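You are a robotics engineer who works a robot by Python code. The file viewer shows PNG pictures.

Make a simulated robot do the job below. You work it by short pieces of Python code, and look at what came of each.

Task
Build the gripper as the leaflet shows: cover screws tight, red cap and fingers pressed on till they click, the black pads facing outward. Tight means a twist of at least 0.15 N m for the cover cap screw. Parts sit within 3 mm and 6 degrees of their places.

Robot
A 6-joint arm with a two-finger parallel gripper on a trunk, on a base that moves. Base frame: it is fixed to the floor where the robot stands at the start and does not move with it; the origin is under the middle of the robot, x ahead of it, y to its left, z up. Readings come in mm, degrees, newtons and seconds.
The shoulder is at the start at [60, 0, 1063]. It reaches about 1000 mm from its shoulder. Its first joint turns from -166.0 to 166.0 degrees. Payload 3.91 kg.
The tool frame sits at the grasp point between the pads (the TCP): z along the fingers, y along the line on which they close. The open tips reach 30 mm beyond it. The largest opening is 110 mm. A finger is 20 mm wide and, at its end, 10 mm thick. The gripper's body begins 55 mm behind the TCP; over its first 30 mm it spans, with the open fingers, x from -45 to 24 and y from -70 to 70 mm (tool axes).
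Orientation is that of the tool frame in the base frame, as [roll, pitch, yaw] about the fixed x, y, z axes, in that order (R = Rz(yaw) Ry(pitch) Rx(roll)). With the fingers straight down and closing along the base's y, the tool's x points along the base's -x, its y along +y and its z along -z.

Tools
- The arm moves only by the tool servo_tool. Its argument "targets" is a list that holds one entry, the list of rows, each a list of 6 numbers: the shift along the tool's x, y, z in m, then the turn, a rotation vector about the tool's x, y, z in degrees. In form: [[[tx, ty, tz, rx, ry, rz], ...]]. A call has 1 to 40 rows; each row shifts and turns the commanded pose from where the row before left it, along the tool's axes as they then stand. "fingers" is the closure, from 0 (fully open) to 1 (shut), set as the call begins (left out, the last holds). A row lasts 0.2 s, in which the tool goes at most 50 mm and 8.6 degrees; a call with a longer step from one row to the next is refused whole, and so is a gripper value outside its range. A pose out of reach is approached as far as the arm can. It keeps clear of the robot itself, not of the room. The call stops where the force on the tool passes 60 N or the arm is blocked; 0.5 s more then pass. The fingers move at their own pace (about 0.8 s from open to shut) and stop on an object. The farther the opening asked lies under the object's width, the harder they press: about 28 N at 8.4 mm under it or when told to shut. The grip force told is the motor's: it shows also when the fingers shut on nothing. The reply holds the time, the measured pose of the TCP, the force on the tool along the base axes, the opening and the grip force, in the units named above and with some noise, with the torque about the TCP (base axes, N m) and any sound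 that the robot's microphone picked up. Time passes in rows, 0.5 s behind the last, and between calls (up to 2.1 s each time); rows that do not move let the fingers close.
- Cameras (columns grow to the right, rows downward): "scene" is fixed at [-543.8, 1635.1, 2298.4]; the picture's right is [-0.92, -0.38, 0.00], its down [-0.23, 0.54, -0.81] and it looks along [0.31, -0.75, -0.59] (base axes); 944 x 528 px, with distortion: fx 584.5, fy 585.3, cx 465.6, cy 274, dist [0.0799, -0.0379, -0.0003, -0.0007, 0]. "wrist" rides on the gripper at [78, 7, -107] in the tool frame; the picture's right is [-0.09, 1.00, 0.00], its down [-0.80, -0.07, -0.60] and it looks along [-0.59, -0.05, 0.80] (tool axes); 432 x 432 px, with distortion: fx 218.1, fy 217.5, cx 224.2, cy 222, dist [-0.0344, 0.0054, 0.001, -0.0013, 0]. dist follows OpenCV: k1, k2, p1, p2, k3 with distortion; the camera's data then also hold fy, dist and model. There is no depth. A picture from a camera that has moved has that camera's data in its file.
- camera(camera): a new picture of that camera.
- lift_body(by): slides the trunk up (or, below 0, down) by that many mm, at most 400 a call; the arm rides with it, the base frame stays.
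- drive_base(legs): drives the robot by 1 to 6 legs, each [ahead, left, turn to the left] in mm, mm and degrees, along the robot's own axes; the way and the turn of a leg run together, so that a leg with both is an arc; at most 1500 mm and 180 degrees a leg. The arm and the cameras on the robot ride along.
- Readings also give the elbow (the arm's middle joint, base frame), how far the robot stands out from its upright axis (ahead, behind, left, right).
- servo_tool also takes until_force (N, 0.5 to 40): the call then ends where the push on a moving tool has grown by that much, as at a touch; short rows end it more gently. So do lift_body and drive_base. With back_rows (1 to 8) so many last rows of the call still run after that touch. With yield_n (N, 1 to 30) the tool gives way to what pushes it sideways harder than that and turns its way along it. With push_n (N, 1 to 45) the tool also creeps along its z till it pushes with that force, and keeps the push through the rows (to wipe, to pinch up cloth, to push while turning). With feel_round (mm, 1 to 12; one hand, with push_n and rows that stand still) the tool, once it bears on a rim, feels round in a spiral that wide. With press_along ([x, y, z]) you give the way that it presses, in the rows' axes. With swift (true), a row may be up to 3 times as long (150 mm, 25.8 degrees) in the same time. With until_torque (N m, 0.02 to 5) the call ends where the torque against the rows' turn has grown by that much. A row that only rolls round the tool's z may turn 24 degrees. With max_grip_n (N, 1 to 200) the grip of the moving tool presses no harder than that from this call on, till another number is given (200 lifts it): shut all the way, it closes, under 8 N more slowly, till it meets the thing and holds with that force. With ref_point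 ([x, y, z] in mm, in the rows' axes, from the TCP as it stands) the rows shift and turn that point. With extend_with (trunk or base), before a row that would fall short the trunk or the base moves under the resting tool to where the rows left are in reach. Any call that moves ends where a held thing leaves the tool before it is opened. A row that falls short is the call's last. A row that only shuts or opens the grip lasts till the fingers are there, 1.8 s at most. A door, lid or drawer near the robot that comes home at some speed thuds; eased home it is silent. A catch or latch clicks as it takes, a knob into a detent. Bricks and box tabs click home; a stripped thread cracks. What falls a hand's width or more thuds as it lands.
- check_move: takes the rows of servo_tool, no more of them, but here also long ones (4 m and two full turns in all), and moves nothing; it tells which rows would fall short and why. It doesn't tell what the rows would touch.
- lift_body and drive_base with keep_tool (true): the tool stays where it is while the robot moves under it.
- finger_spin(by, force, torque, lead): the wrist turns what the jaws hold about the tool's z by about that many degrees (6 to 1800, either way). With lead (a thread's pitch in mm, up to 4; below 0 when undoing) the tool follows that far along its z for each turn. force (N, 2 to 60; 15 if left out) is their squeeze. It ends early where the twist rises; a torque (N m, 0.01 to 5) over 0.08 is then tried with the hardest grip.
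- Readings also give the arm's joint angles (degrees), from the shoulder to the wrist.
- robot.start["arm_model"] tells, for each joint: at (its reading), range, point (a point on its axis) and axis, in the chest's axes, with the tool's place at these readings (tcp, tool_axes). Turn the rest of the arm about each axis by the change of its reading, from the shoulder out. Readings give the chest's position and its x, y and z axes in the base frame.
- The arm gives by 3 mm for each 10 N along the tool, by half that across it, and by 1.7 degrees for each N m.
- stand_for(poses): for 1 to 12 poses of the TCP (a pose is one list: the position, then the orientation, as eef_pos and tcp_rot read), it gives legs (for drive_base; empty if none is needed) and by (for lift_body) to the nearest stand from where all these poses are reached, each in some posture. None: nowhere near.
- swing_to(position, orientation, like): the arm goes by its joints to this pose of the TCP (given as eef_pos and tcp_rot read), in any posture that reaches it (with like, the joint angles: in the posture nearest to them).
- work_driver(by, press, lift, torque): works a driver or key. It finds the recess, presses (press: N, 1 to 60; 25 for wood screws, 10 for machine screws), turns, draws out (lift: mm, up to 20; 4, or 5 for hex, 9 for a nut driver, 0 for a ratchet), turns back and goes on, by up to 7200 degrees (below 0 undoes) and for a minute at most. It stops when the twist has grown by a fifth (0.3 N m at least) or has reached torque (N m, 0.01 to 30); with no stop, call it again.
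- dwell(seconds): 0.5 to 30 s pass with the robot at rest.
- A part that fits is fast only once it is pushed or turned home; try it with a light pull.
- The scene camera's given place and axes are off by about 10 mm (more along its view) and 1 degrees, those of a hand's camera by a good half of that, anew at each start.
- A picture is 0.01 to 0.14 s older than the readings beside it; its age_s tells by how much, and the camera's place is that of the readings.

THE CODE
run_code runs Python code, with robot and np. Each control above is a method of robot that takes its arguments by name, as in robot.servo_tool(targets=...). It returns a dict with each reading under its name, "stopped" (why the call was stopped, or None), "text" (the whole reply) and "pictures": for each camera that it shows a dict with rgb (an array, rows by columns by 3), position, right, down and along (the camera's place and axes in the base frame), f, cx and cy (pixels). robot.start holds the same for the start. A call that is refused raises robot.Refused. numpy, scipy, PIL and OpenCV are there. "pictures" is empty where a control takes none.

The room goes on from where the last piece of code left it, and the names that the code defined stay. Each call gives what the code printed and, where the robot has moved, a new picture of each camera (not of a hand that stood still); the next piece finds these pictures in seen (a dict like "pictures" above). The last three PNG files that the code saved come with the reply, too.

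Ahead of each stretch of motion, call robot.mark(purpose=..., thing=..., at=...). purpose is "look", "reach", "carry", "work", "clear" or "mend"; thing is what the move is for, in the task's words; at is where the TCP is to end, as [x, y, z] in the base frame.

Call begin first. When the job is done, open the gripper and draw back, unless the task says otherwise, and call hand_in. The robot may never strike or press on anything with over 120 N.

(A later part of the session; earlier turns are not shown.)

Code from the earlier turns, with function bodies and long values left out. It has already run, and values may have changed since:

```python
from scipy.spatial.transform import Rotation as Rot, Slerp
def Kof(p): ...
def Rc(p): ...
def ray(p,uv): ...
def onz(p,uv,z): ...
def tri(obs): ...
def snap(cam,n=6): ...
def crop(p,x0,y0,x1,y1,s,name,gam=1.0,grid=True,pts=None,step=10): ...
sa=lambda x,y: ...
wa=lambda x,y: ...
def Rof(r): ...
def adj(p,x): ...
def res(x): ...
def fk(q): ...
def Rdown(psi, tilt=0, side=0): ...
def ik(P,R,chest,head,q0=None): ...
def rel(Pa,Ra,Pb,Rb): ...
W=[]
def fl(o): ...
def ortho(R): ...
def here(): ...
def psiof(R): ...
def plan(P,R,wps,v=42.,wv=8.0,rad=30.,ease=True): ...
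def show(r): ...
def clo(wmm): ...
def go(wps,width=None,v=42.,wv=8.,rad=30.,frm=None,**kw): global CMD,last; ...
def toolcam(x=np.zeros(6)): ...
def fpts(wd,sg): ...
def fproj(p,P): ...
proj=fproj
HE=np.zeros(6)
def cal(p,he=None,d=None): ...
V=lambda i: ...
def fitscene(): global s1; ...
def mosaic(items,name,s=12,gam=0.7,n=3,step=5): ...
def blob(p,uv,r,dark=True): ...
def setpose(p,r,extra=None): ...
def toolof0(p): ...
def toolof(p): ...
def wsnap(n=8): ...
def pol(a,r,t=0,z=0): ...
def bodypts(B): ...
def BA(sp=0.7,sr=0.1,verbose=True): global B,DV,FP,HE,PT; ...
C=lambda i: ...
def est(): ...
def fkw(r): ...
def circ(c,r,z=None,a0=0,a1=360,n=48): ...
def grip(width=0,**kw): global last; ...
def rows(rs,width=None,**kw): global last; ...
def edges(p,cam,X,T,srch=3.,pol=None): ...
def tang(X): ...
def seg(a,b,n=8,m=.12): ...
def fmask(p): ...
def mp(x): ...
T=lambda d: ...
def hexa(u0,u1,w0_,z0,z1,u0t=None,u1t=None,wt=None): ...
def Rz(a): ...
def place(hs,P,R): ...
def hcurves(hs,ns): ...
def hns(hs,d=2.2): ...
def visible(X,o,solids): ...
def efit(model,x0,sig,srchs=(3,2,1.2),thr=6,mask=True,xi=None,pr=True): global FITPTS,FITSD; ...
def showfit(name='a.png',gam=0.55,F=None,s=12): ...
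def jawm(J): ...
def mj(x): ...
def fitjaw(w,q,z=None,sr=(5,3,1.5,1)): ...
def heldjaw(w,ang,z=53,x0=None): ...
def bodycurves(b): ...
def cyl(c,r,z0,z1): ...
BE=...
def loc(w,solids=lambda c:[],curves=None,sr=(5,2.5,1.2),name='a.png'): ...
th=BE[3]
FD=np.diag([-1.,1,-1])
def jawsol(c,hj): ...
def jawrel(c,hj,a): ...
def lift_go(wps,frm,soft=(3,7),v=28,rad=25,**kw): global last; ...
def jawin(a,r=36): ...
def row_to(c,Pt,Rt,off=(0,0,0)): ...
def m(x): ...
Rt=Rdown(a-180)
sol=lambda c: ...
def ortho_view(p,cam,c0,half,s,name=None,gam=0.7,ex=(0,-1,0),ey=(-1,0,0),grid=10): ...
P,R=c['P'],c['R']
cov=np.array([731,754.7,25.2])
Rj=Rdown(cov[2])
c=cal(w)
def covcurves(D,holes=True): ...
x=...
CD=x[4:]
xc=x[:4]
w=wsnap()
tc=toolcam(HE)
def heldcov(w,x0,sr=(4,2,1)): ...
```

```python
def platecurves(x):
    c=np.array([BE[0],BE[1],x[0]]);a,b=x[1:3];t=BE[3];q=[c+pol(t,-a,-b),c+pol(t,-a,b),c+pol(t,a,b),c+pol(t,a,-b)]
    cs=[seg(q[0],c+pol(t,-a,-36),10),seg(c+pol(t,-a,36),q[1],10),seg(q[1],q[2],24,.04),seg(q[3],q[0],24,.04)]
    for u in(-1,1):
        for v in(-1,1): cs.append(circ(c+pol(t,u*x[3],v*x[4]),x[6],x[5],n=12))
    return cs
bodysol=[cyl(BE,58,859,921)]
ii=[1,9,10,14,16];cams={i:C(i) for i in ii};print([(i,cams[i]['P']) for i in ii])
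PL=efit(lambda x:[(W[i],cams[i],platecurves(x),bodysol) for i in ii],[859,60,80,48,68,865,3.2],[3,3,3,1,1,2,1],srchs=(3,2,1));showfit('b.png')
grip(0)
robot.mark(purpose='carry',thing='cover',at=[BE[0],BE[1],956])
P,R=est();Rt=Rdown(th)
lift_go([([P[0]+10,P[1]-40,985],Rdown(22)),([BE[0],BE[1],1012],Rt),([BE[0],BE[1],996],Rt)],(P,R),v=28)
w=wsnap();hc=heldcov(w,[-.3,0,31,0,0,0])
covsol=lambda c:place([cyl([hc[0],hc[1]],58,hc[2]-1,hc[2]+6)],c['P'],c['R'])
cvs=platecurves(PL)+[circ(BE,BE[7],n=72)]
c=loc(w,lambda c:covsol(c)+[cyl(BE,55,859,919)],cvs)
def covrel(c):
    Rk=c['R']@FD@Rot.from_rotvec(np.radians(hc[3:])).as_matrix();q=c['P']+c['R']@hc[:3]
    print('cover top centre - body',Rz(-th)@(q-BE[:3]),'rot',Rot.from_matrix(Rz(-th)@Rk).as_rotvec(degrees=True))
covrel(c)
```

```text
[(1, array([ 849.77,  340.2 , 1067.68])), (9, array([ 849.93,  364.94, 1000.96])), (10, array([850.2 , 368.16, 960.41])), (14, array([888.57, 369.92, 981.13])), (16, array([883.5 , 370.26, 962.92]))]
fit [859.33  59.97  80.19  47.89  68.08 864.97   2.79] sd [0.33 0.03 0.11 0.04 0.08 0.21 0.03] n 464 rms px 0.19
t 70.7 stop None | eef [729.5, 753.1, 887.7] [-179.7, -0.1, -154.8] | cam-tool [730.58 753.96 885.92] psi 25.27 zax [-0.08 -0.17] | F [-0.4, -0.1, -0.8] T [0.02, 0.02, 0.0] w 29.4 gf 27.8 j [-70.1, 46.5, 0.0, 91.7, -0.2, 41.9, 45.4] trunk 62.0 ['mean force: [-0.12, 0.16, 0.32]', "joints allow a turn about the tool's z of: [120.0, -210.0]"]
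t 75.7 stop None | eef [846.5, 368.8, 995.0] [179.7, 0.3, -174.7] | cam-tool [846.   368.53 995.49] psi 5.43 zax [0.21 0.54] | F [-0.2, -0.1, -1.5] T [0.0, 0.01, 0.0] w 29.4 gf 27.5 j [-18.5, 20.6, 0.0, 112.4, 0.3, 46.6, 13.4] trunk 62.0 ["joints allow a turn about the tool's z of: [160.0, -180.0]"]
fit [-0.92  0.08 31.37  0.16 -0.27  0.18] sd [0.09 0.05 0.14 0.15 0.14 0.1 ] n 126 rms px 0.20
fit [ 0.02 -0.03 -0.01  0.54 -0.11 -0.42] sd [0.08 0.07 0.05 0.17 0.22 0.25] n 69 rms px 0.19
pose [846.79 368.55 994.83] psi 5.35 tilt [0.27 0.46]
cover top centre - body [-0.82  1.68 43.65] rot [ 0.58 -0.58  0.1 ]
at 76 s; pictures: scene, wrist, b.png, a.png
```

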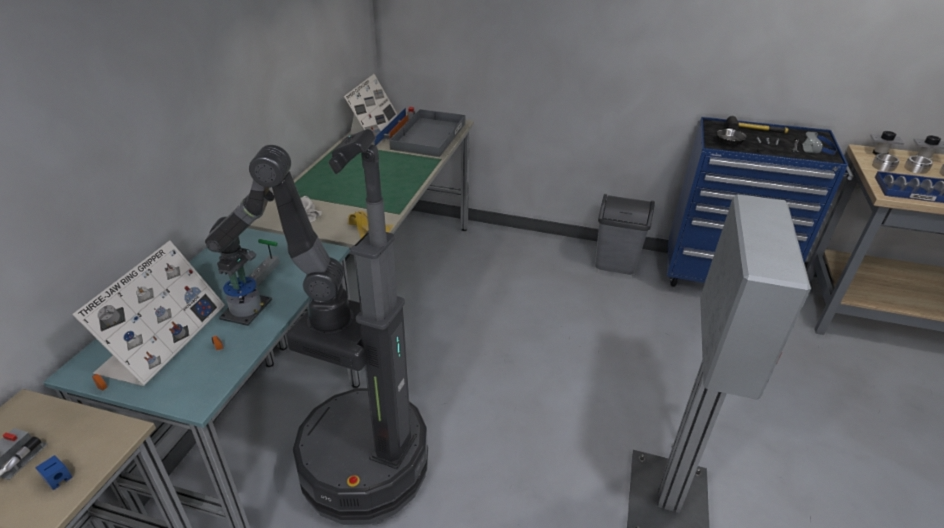

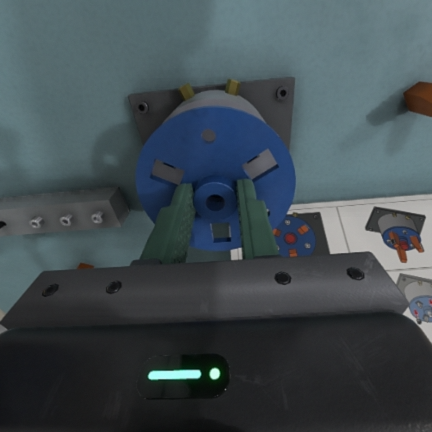

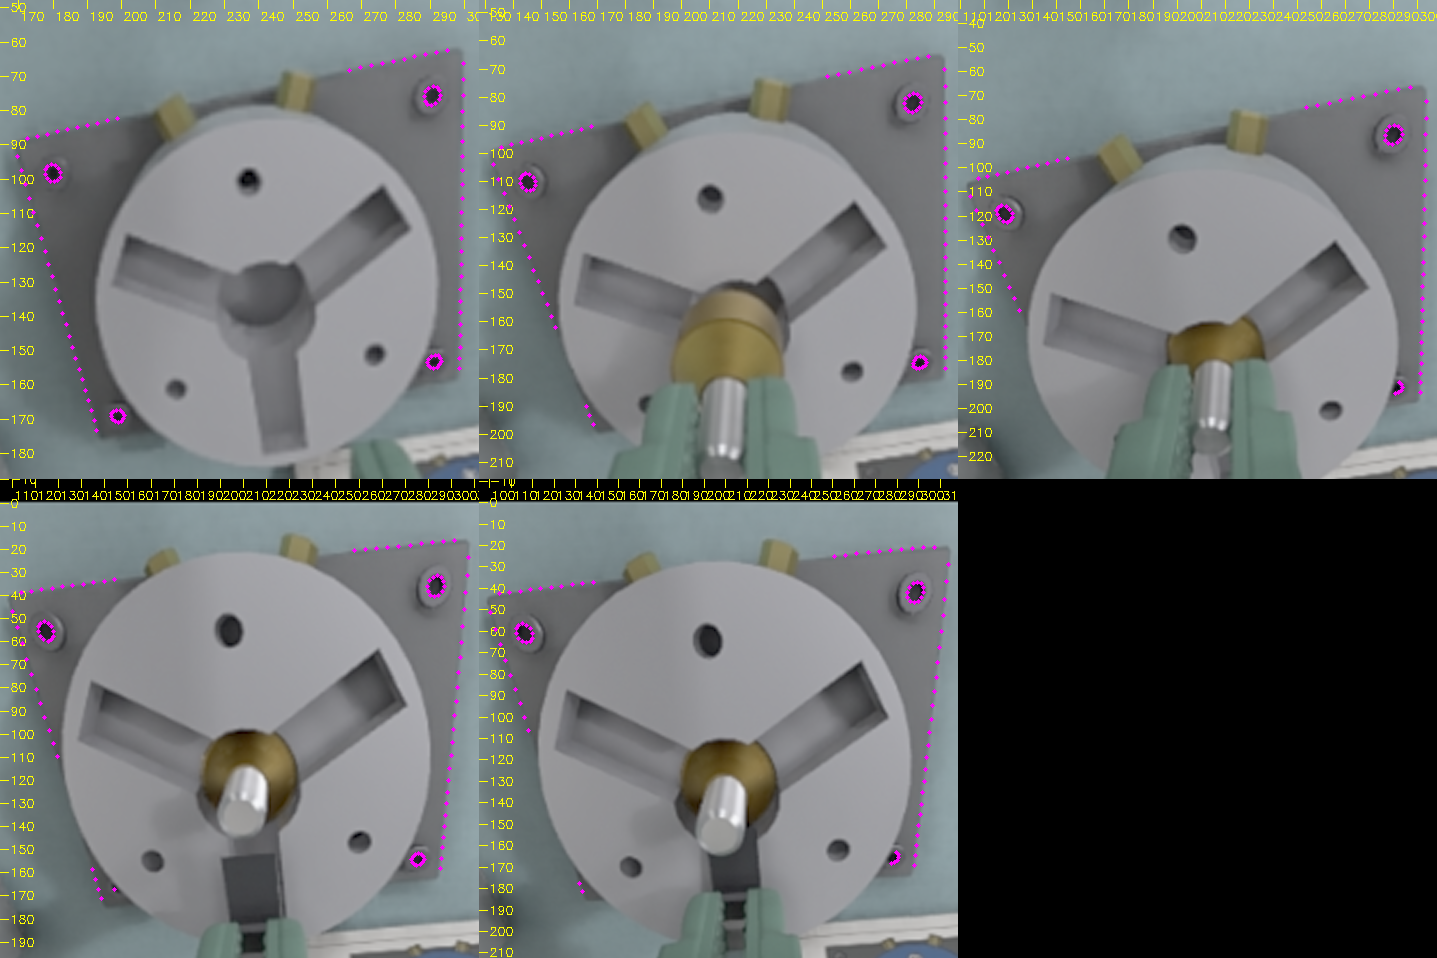

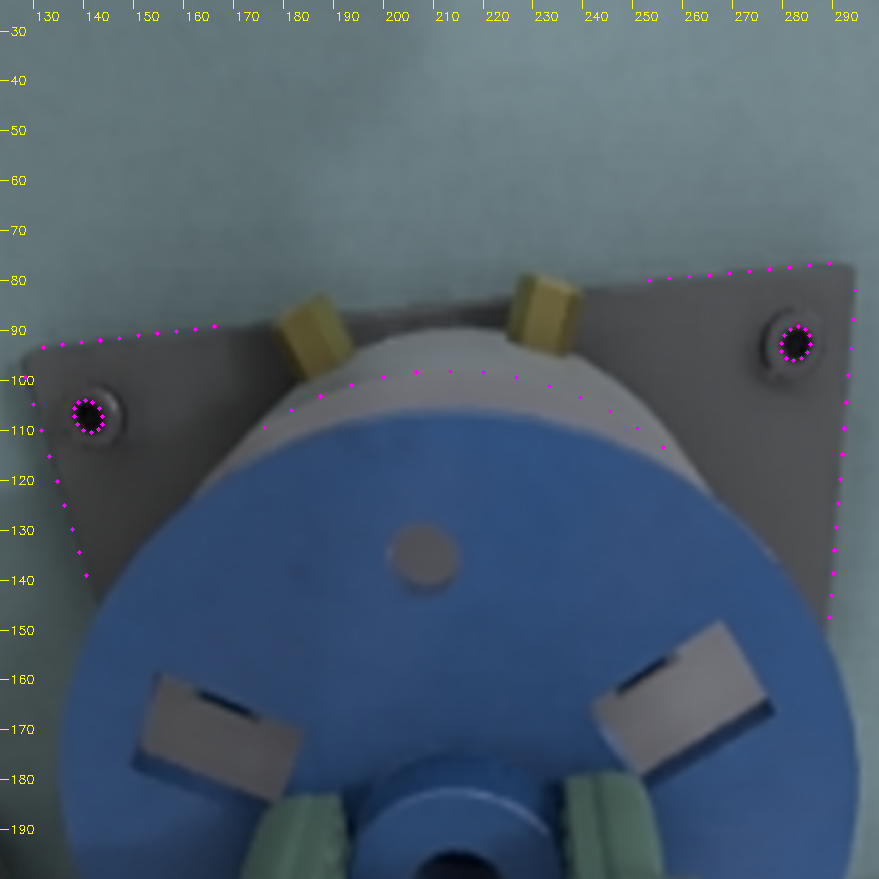

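```python
rw=row_to(c,BE[:3]+[0,0,38.8],Rdown(th-0.15),hc[:3]);print(np.array(rw))
rows([rw])
w=wsnap();c=loc(w,lambda c:covsol(c)+[cyl(BE,55,859,919)],cvs,name=None);covrel(c)
rw=row_to(c,BE[:3]+[0,0,37.5],c['R'],hc[:3]);print(np.array(rw))
rows([[rw[0]*.8,rw[1]*.8,max(rw[2],.5)],[0,0,1.5],[0,0,1.5],[0,0,2]]+[[0,0,4]]*5+[[0,0,1.5]]*9,until_force=7)
w=wsnap();c=loc(w,lambda c:covsol(c)+[cyl(BE,55,859,919)],cvs);covrel(c)
crop(w,120,80,310,265,6,'a.png',0.7)
```

```text
[-0.97 -1.48  4.84  0.43  0.31  0.07]
t 76.4 stop None | eef [846.9, 367.4, 988.8] [-179.7, -0.1, -174.7] | cam-tool [846.31 367.59 988.88] psi 5.45 zax [-0.16 -0.18] | F [0.2, 0.6, -2.5] T [0.04, 0.04, 0.01] w 29.4 gf 27.7 j [-18.6, 21.4, 0.0, 112.7, -0.4, 46.0, 14.0] trunk 62.0 ["joints allow a turn about the tool's z of: [150.0, -180.0]"]
fit [ 0.02 -0.06 -0.   -0.   -0.23  0.36] sd [0.08 0.07 0.05 0.15 0.21 0.24] n 73 rms px 0.21
pose [846.6  367.27 989.19] psi 5.37 tilt [-0.06 -0.23]
cover top centre - body [-1.34  0.06 38.01] rot [-0.07 -0.18  0.12]
[-1.34 -0.06  0.5   0.    0.    0.  ]
t 80.3 stop stopped in row 17: the force on the tool changed by as much as was asked; the commanded pose now lies on the row's line, as far along as the tool got | eef [848.4, 366.4, 957.1] [-179.8, -0.2, -174.8] | cam-tool [848.45 366.29 957.49] psi 5.42 zax [-0.3  -0.27] | F [-3.8, 2.6, -1.8] T [0.08, 0.11, -0.06] w 29.4 gf 27.8 j [-18.2, 26.2, 0.0, 114.0, -0.2, 40.1, 13.5] trunk 62.0 ["joints allow a turn about the tool's z of: [160.0, -180.0]", "stopped in row 17: the force on the tool changed by as much as was asked; the commanded pose now lies on the row's line, as far along as the tool got"]
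fit [ 0.03 -0.03 -0.02  0.63  0.23 -0.43] sd [0.07 0.07 0.05 0.13 0.17 0.18] n 80 rms px 0.23
pose [849.06 366.57 956.87] psi 5.29 tilt [-0.21 -0.21]
cover top centre - body [ 0.95 -0.85  5.67] rot [-0.03 -0.03  0.03]
at 80 s; pictures: scene, wrist, a.png
```

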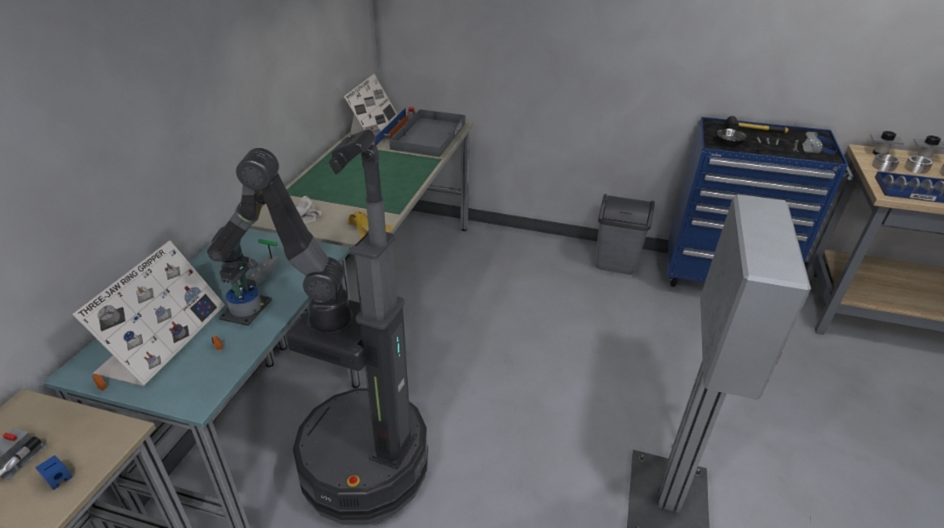

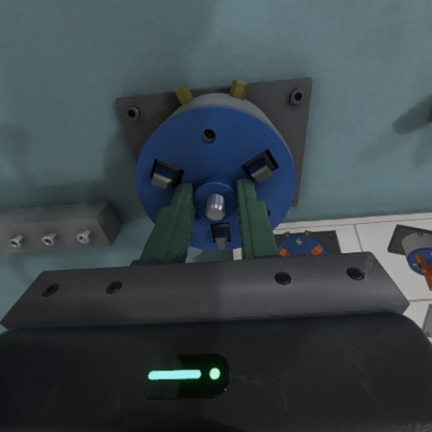

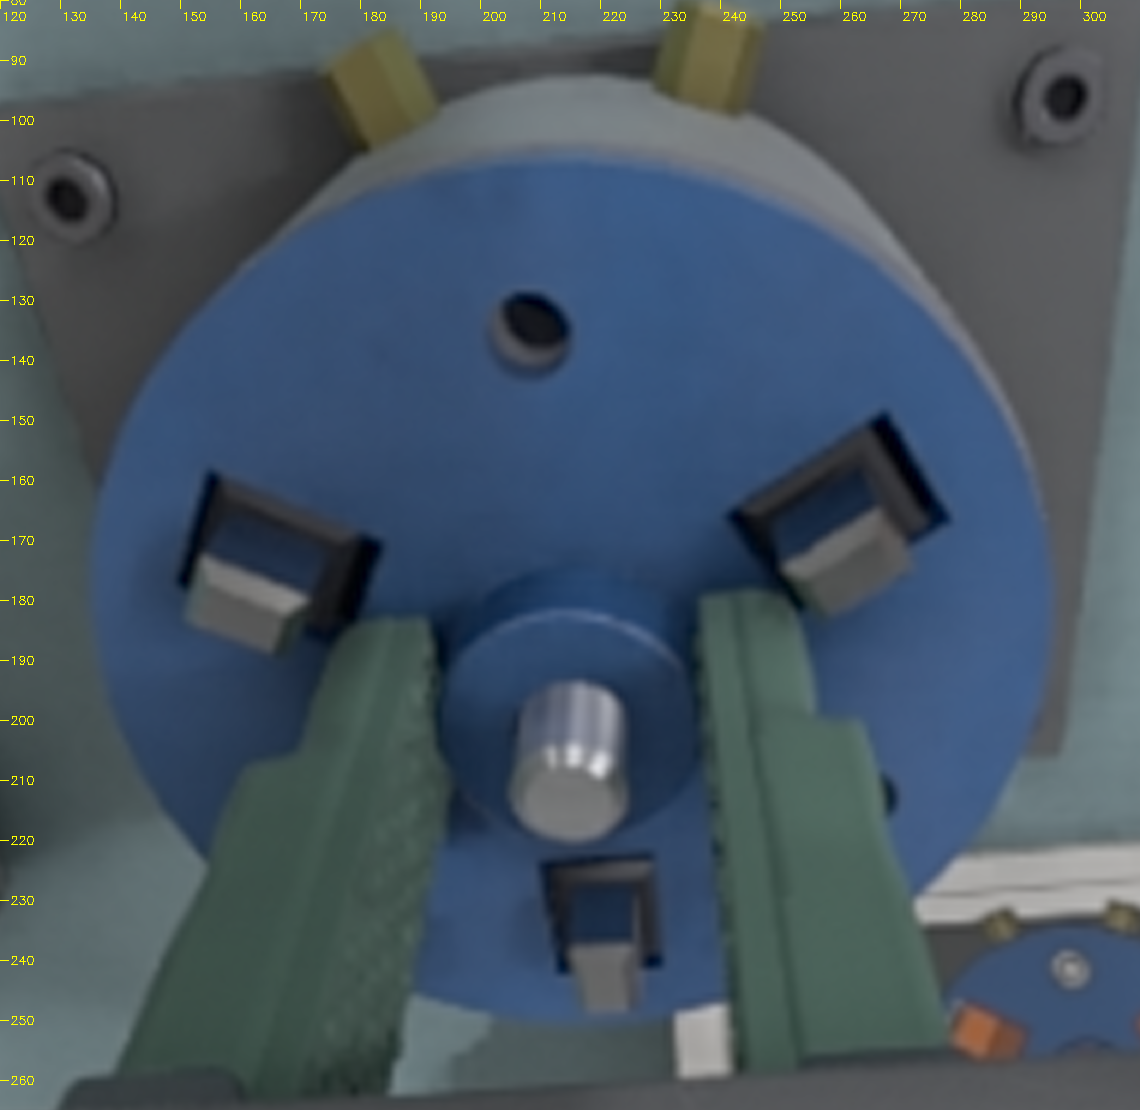

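```python
rows([[1.1,0.95,0.8]])
w=wsnap();hc=heldcov(w,hc,(1.5,1));c=loc(w,lambda c:covsol(c)+[cyl(BE,55,859,919)],platecurves(PL),name=None);covrel(c)
crop(w,120,80,310,265,6,'a.png',0.7)
```

```text
t 80.7 stop None | eef [848.4, 366.6, 957.0] [-179.7, 0.0, -174.7] | cam-tool [848.98 366.77 956.68] psi 5.40 zax [-0.02 -0.1 ] | F [0.5, 1.0, 5.1] T [0.08, 0.04, -0.12] w 29.4 gf 28.4 j [-18.3, 26.2, 0.0, 114.1, -0.4, 39.8, 13.7] trunk 62.0 ["joints allow a turn about the tool's z of: [160.0, -180.0]"]
fit [-0.94  0.03 31.47  0.22 -0.35  0.01] sd [0.09 0.05 0.14 0.18 0.16 0.09] n 113 rms px 0.20
fit [ 0.02 -0.02 -0.    0.21 -0.07 -0.03] sd [0.08 0.08 0.04 0.14 0.18 0.19] n 76 rms px 0.23
pose [848.9  366.62 956.81] psi 5.34 tilt [ 0.03 -0.18]
cover top centre - body [ 0.95 -0.83  5.52] rot [ 0.03 -0.36 -0.07]
at 81 s; pictures: scene, wrist, a.png
```

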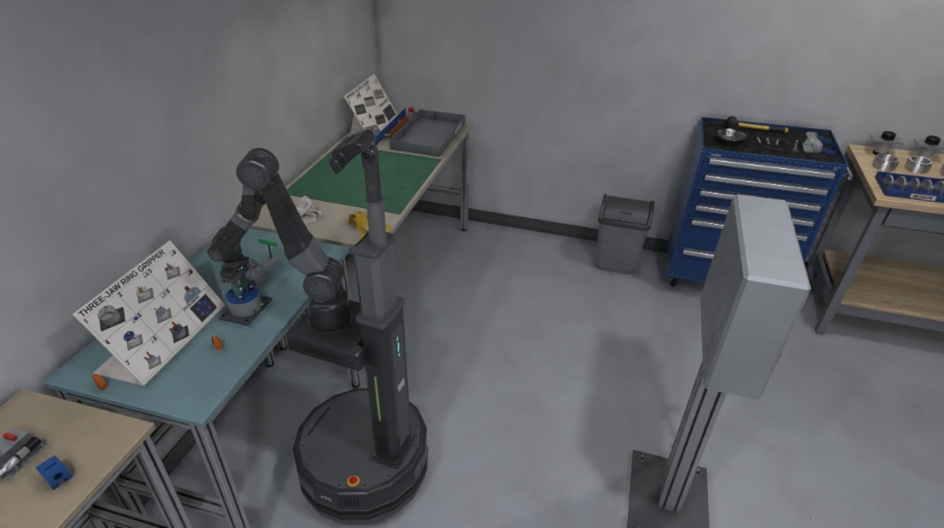

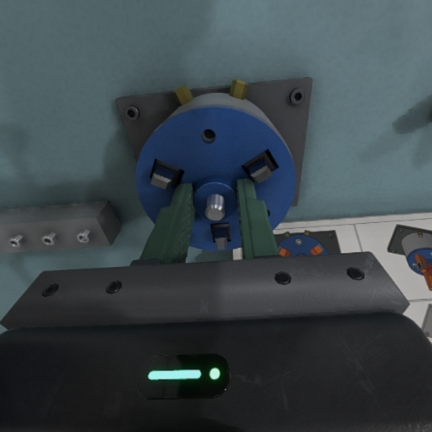

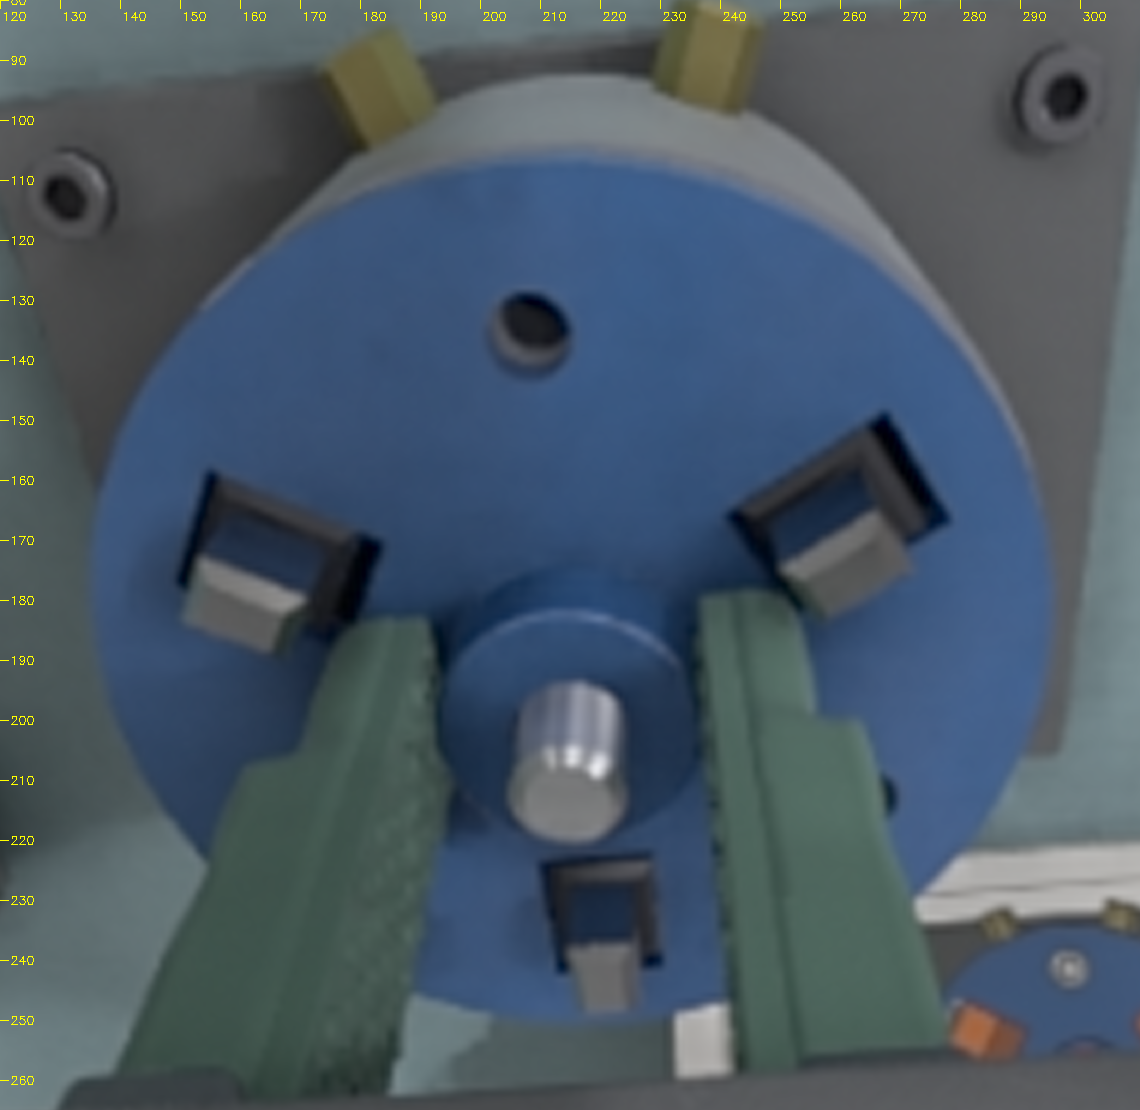

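```python
rows([[0.9,0.9,-1.7]])
w=wsnap();hc=heldcov(w,hc,(1.5,1));c=loc(w,lambda c:covsol(c)+[cyl(BE,55,859,919)],platecurves(PL),name=None);covrel(c)
crop(w,120,80,310,265,6,'a.png',0.7)
```

```text
t 81.2 stop None | eef [846.7, 367.5, 957.4] [-179.6, 0.1, -174.7] | cam-tool [846.6  366.94 956.99] psi 5.48 zax [-0.   -0.34] | F [0.2, 0.0, -1.3] T [0.01, -0.05, 0.01] w 29.4 gf 27.8 j [-18.7, 25.9, 0.0, 114.5, -0.6, 39.7, 14.3] trunk 62.0 ["joints allow a turn about the tool's z of: [160.0, -180.0]"]
fit [-0.91  0.03 31.4   0.35 -0.28  0.05] sd [0.08 0.05 0.14 0.17 0.16 0.08] n 117 rms px 0.20
fit [ 0.03 -0.03 -0.01  0.68  0.71 -0.35] sd [0.08 0.08 0.05 0.14 0.18 0.18] n 76 rms px 0.22
pose [847.33 367.93 956.85] psi 5.38 tilt [ 0.09 -0.33]
cover top centre - body [-0.49  0.55  5.63] rot [ 0.01 -0.34 -0.  ]
at 81 s; pictures: scene, wrist, a.png
```

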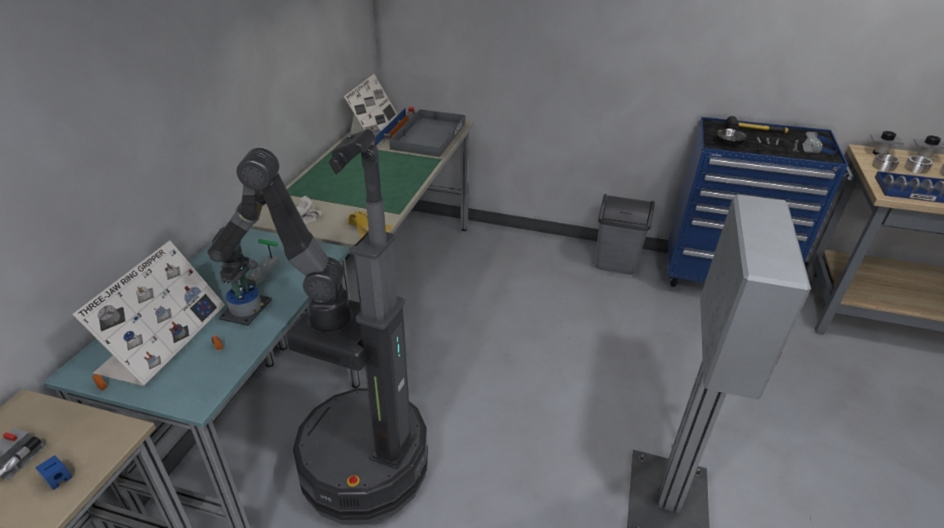

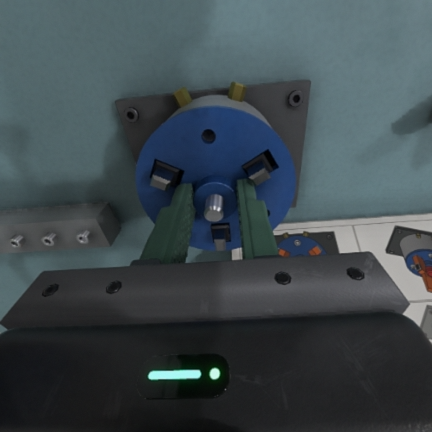

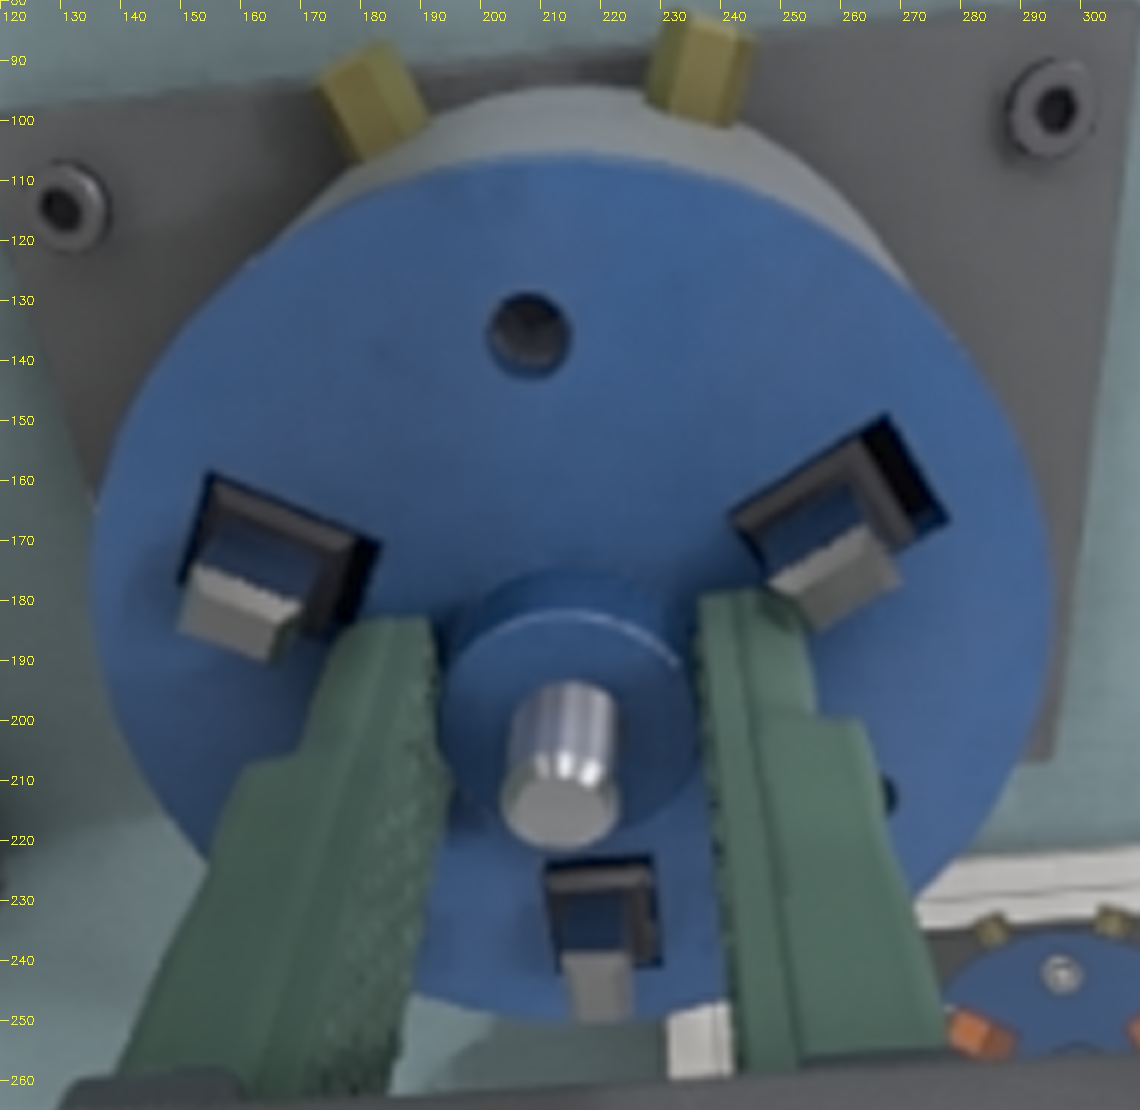

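```python
rows([[-0.35,-0.4,0.2]])
robot.mark(purpose='clear',thing='cover',at=[BE[0],BE[1],995])
grip(35)
w=wsnap();hc=heldcov(w,hc,(2,1));c=loc(w,lambda c:covsol(c)+[cyl(BE,55,859,919)],platecurves(PL),name=None);covrel(c)
crop(w,120,80,310,265,6,'a.png',0.7)
print([(i,np.round(W[i]['P0'])) for i in range(14,len(W))])
mosaic([(W[21],50,102,20,None),(W[23],35,103,22,None),(W[14],78,193,15,None),(W[9],113,220,12,None),(W[6],178,43,15,None),(W[6],135,53,15,None)],'b.png')
```

```text
t 81.7 stop None | eef [847.8, 367.0, 957.8] [-179.7, -0.2, -174.7] | cam-tool [846.95 365.84 956.98] psi 5.41 zax [-0.09 -0.29] | F [-0.3, 1.0, -1.9] T [-0.03, 0.01, -0.01] w 29.4 gf 28.3 j [-18.5, 25.9, 0.0, 114.4, -0.4, 39.8, 13.9] trunk 62.0 ["joints allow a turn about the tool's z of: [160.0, -180.0]"]
t 82.5 stop None | eef [847.8, 368.2, 957.3] [-179.7, -0.2, -174.7] | cam-tool [848.81 365.78 956.02] psi 5.34 zax [-0.06 -0.22] | F [0.0, -0.1, 0.7] T [-0.01, 0.04, 0.0] w 35.4 gf 0.1 j [-18.5, 26.1, 0.0, 114.2, -0.4, 39.8, 13.9] trunk 62.0 ['mean force: [0.04, 0.1, -0.04]', "joints allow a turn about the tool's z of: [160.0, -180.0]"]
fit [-0.83  0.09 31.4   0.23 -0.36 -0.08] sd [0.08 0.04 0.14 0.17 0.15 0.09] n 121 rms px 0.22
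fit [ 0.02 -0.02  0.02 -0.12  0.2  -0.05] sd [0.08 0.08 0.04 0.14 0.18 0.18] n 77 rms px 0.22
pose [848.18 367.19 956.61] psi 5.34 tilt [-0.09 -0.25]
cover top centre - body [ 0.11 -0.16  5.4 ] rot [-0.   -0.24 -0.17]
[(14, array([889., 370., 981.])), (15, array([883., 371., 974.])), (16, array([883., 370., 963.])), (17, array([884., 370., 958.])), (18, array([805., 187., 913.])), (19, array([807., 191., 904.])), (20, array([831., 335., 978.])), (21, array([835., 336., 974.])), (22, array([834., 334., 957.])), (23, array([712., 330., 912.])), (24, array([709., 331., 904.])), (25, array([827., 400., 978.])), (26, array([827., 397., 976.])), (27, array([828., 396., 959.])), (28, array([732., 755., 916.])), (29, array([730., 753., 887.])), (30, array([846., 369., 995.])), (31, array([847., 367., 989.])), (32, array([848., 366., 957.])), (33, array([849., 367., 957.])), (34, array([847., 367., 957.])), (35, array([848., 367., 957.]))]
at 83 s; pictures: scene, wrist, a.png, b.png
```

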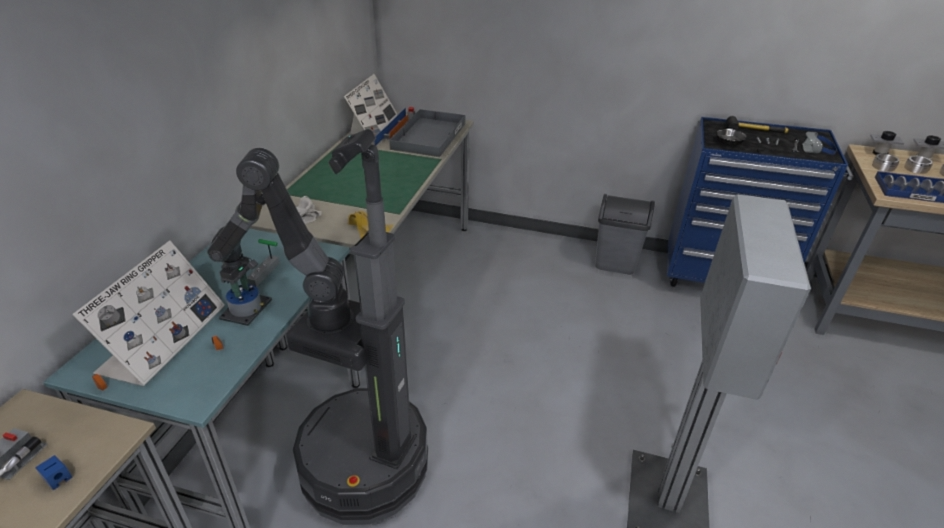

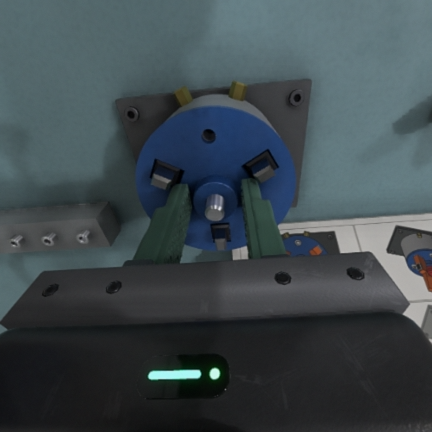

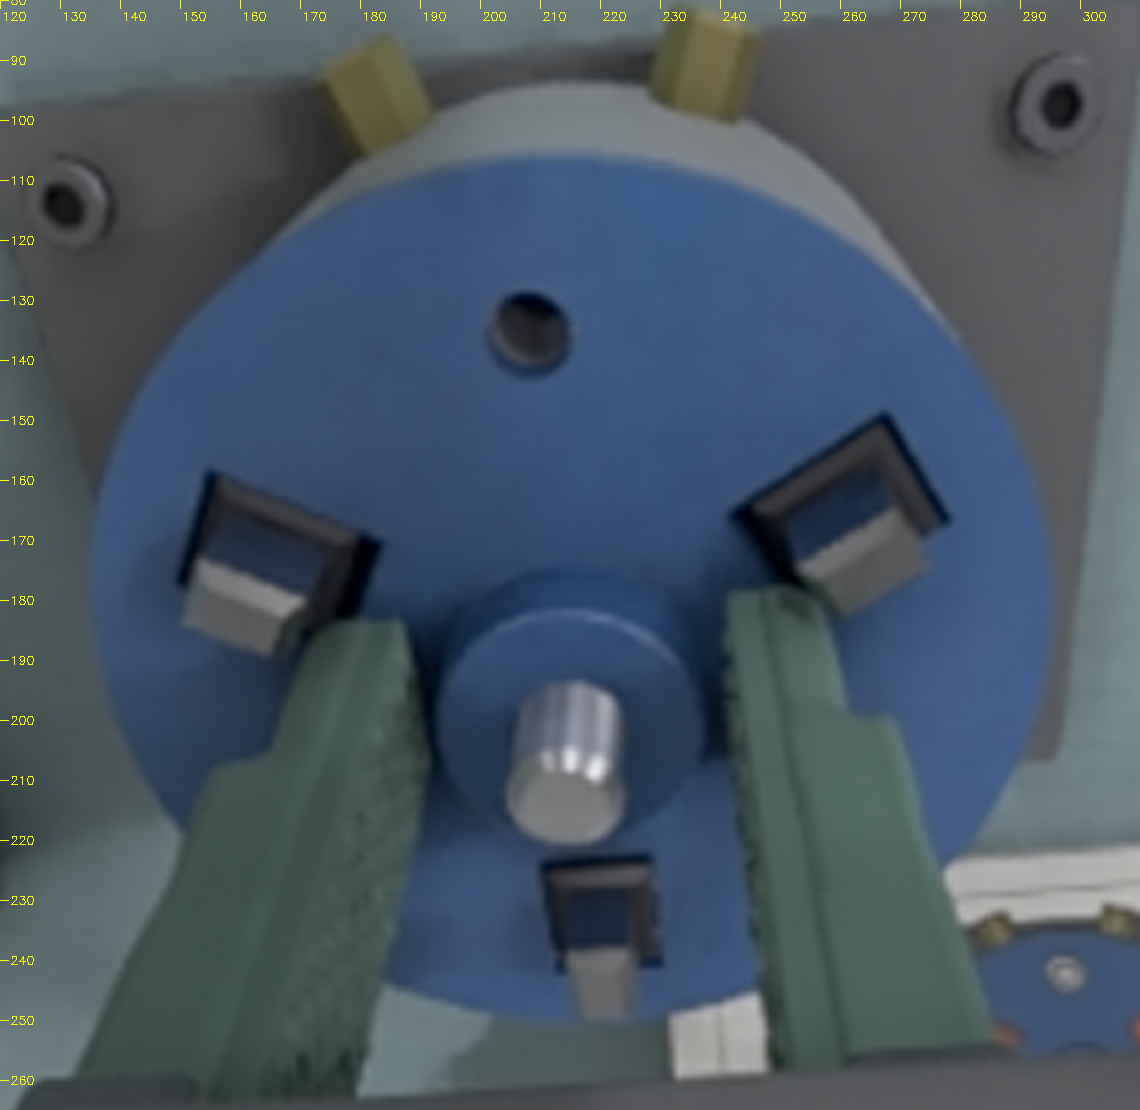

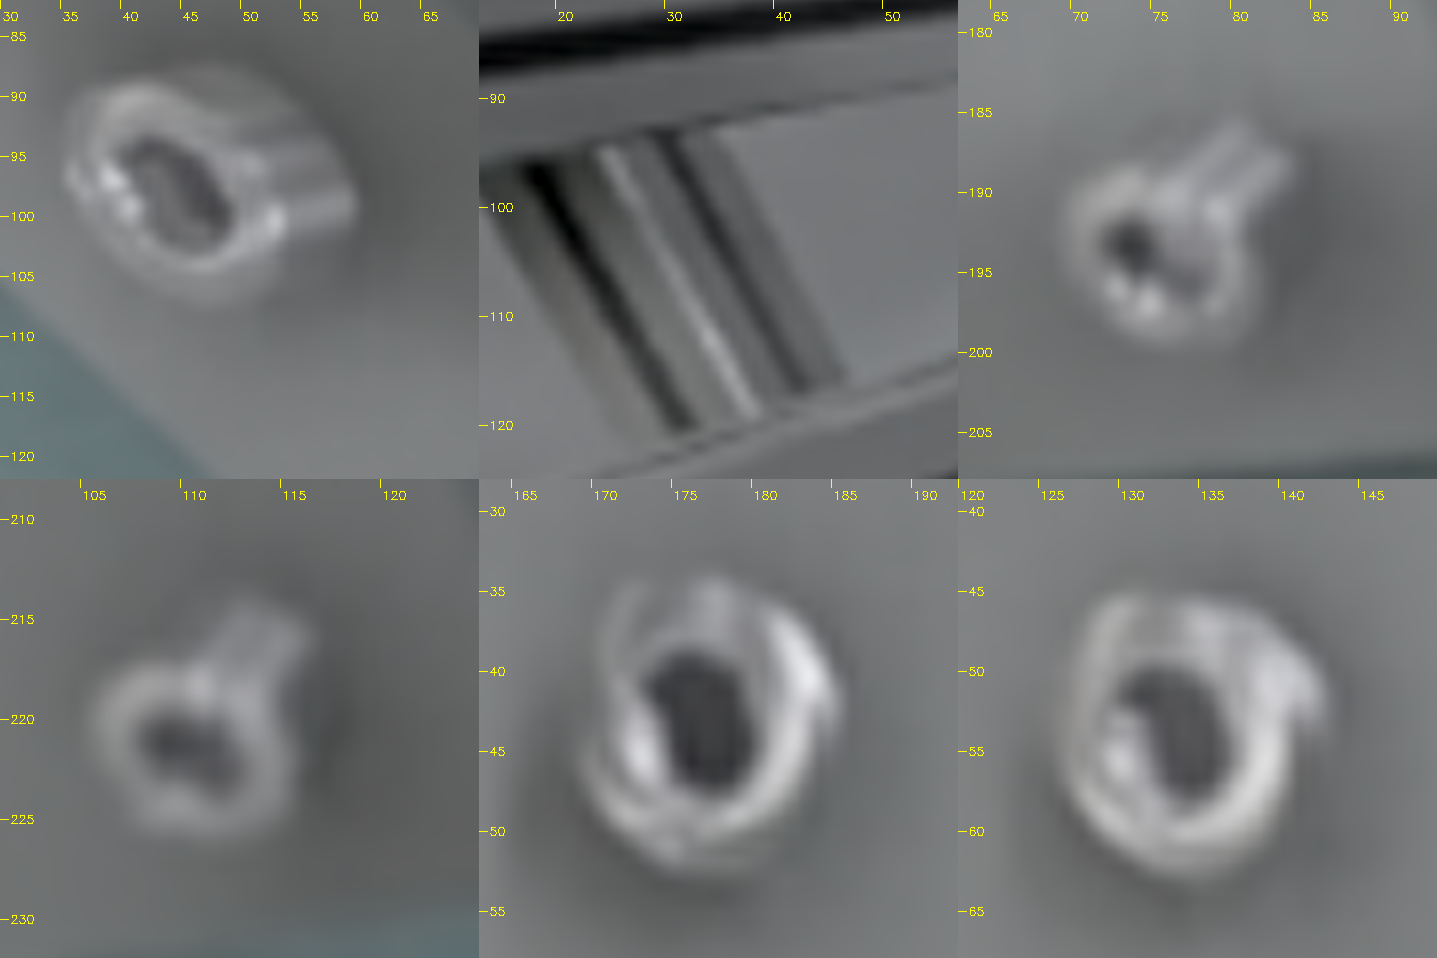

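```python
def silh(o,a,b,r,n=12,m=.08):
    a=np.array(a,float);b=np.array(b,float);u=(b-a)/np.linalg.norm(b-a);v=o-a;v=v-u*(v@u);d=np.linalg.norm(v);v/=d;t=np.cross(u,v)
    return [seg(a+e,b+e,n,m) for e in (r*(r/d*v+s*np.sqrt(1-(r/d)**2)*t) for s in(-1,1))]
def keygeo(x):
    top=np.array(x[:3]);foot=np.array([x[3],x[4],884.]);ax=(top-foot)/np.linalg.norm(top-foot);h=pol(x[5],1);h=h-ax*(h@ax);h/=np.linalg.norm(h);return top,foot,ax,h
def mk(x):
    top,foot,ax,h=keygeo(x);o=[]
    for i in ii:
        cm=cams[i];cs=silh(cm['position'],top-h*x[6],top+h*x[6],x[7],16)+silh(cm['position'],foot,top-ax*25,x[8])
        if i in(1,2):
            e=np.cross(ax,h);an=np.radians(np.linspace(-40,60,8));v=cm['position']-top;v-=h*(v@h);v/=np.linalg.norm(v);t=np.cross(h,v)
            cs+=[top+h*x[6]+x[7]*.9*(np.outer(np.cos(an),v)+np.outer(np.sin(an),t)),top-h*x[6]-x[7]*.9*(np.outer(np.cos(an),v)+np.outer(np.sin(an),t))]
        o.append((W[i],cm,cs))
    return o
ii=[1,2,9,6];cams={i:C(i) for i in ii}
KX=efit(mk,[928,107,972,933,103,5,40,8,3.2],[8,8,10,2,2,5,5,2,.5],srchs=(5,3,2,1));showfit()
print('sc3',T({2:(194.2,113),21:(44.3,98.3),14:(74.7,194),9:(110.3,221.6)}),PT['sc1'],PT['sc2'],PT['blk2'],PT['blk3'])
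sN=snap('scene',8);crop(sN,200,225,280,325,11,'b.png',0.55)
```

```text
fit [934.85  94.44 960.98 933.87  96.42   4.71  39.17   8.77   2.83] sd [0.2  0.35 0.35 0.19 0.41 0.33 0.12 0.05 0.06] n 165 rms px 0.19
sc3 (array([921.68, 224.38, 892.53]), [0.13, 0.18, 0.18, 0.1]) [929.72 143.53 890.24] [925.8  183.87 890.82] [956.23  76.98 883.72] [940.31 245.94 883.36]
at 83 s; pictures: a.png, b.png
```

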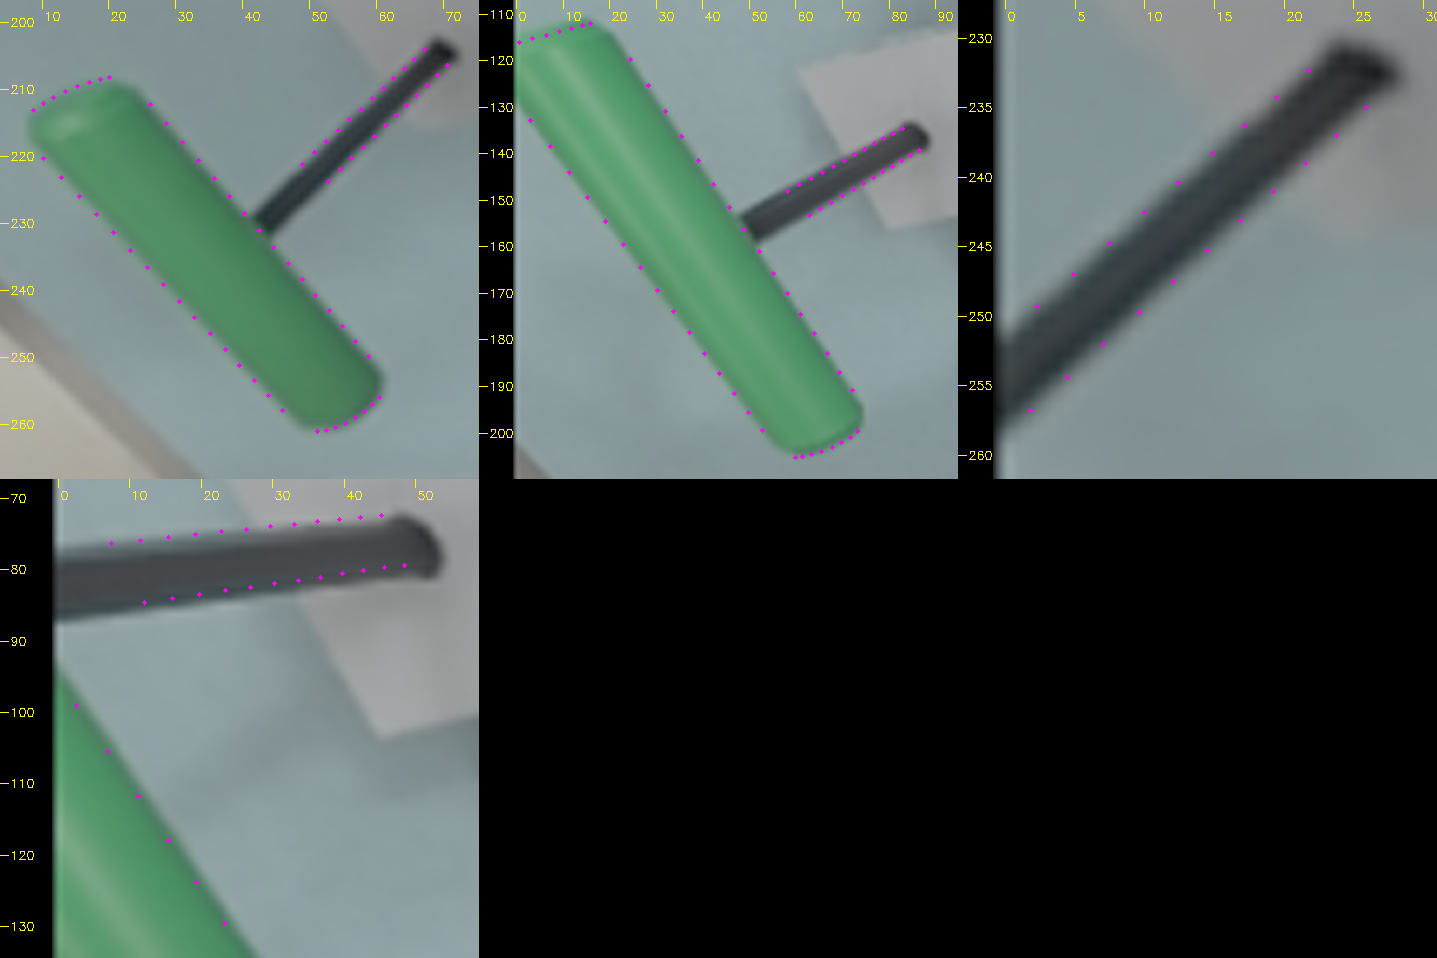

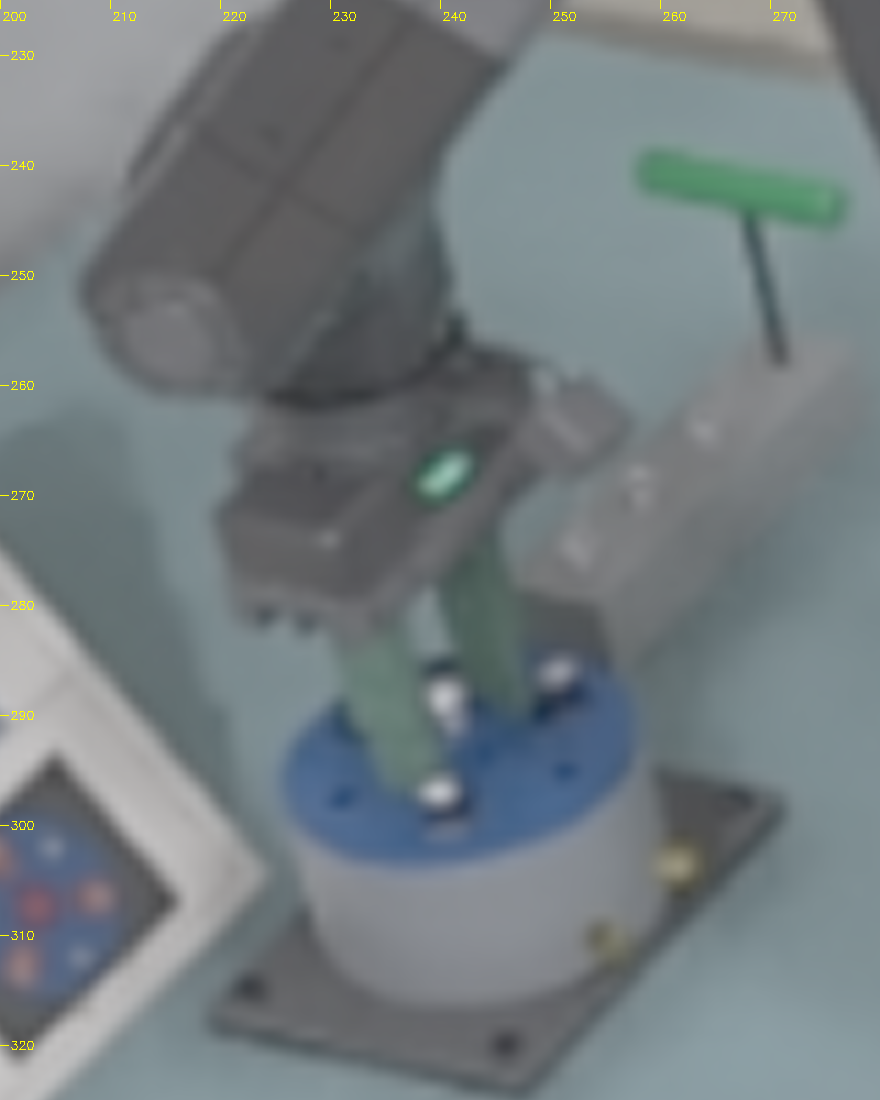

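```python
sc=[np.array([921.7,224.4,892.5]),np.array([925.5,184.5,892.5]),np.array([929.3,144.6,892.5])]
P,R=c['P'],c['R'];Rt=Rdown(th)
robot.mark(purpose='reach',thing='cover screw',at=[sc[0][0],sc[0][1],916])
lift_go([([P[0],P[1],998],Rt),([sc[0][0],sc[0][1],975],Rt),([sc[0][0],sc[0][1],924],Rt)],(P,R),soft=(8,),v=32,rad=14)
w=wsnap();c=cal(w)
def headcurves(cm,q,r=6.5,rs=3.3):
    return [circ(q,rs,n=16),circ(q,r-.4,n=32)]
crop(w,180,155,250,225,14,'a.png',0.8,pts=proj(c,np.vstack(headcurves(c,sc[0])+[circ(sc[0],6.5,884.5)])),step=5)
```

```text
t 85.1 stop None | eef [920.5, 222.0, 924.0] [-180.0, 0.1, -174.6] | cam-tool [920.68 220.97 923.13] psi 5.43 zax [0.09 0.14] | F [-0.6, -0.1, 0.3] T [0.03, -0.03, -0.02] w 35.4 gf 0.1 j [5.0, 37.2, 0.0, 102.1, 0.0, 40.5, -10.0] trunk 62.0 ["joints allow a turn about the tool's z of: [180.0, -160.0]"]
at 85 s; pictures: scene, wrist, a.png
```

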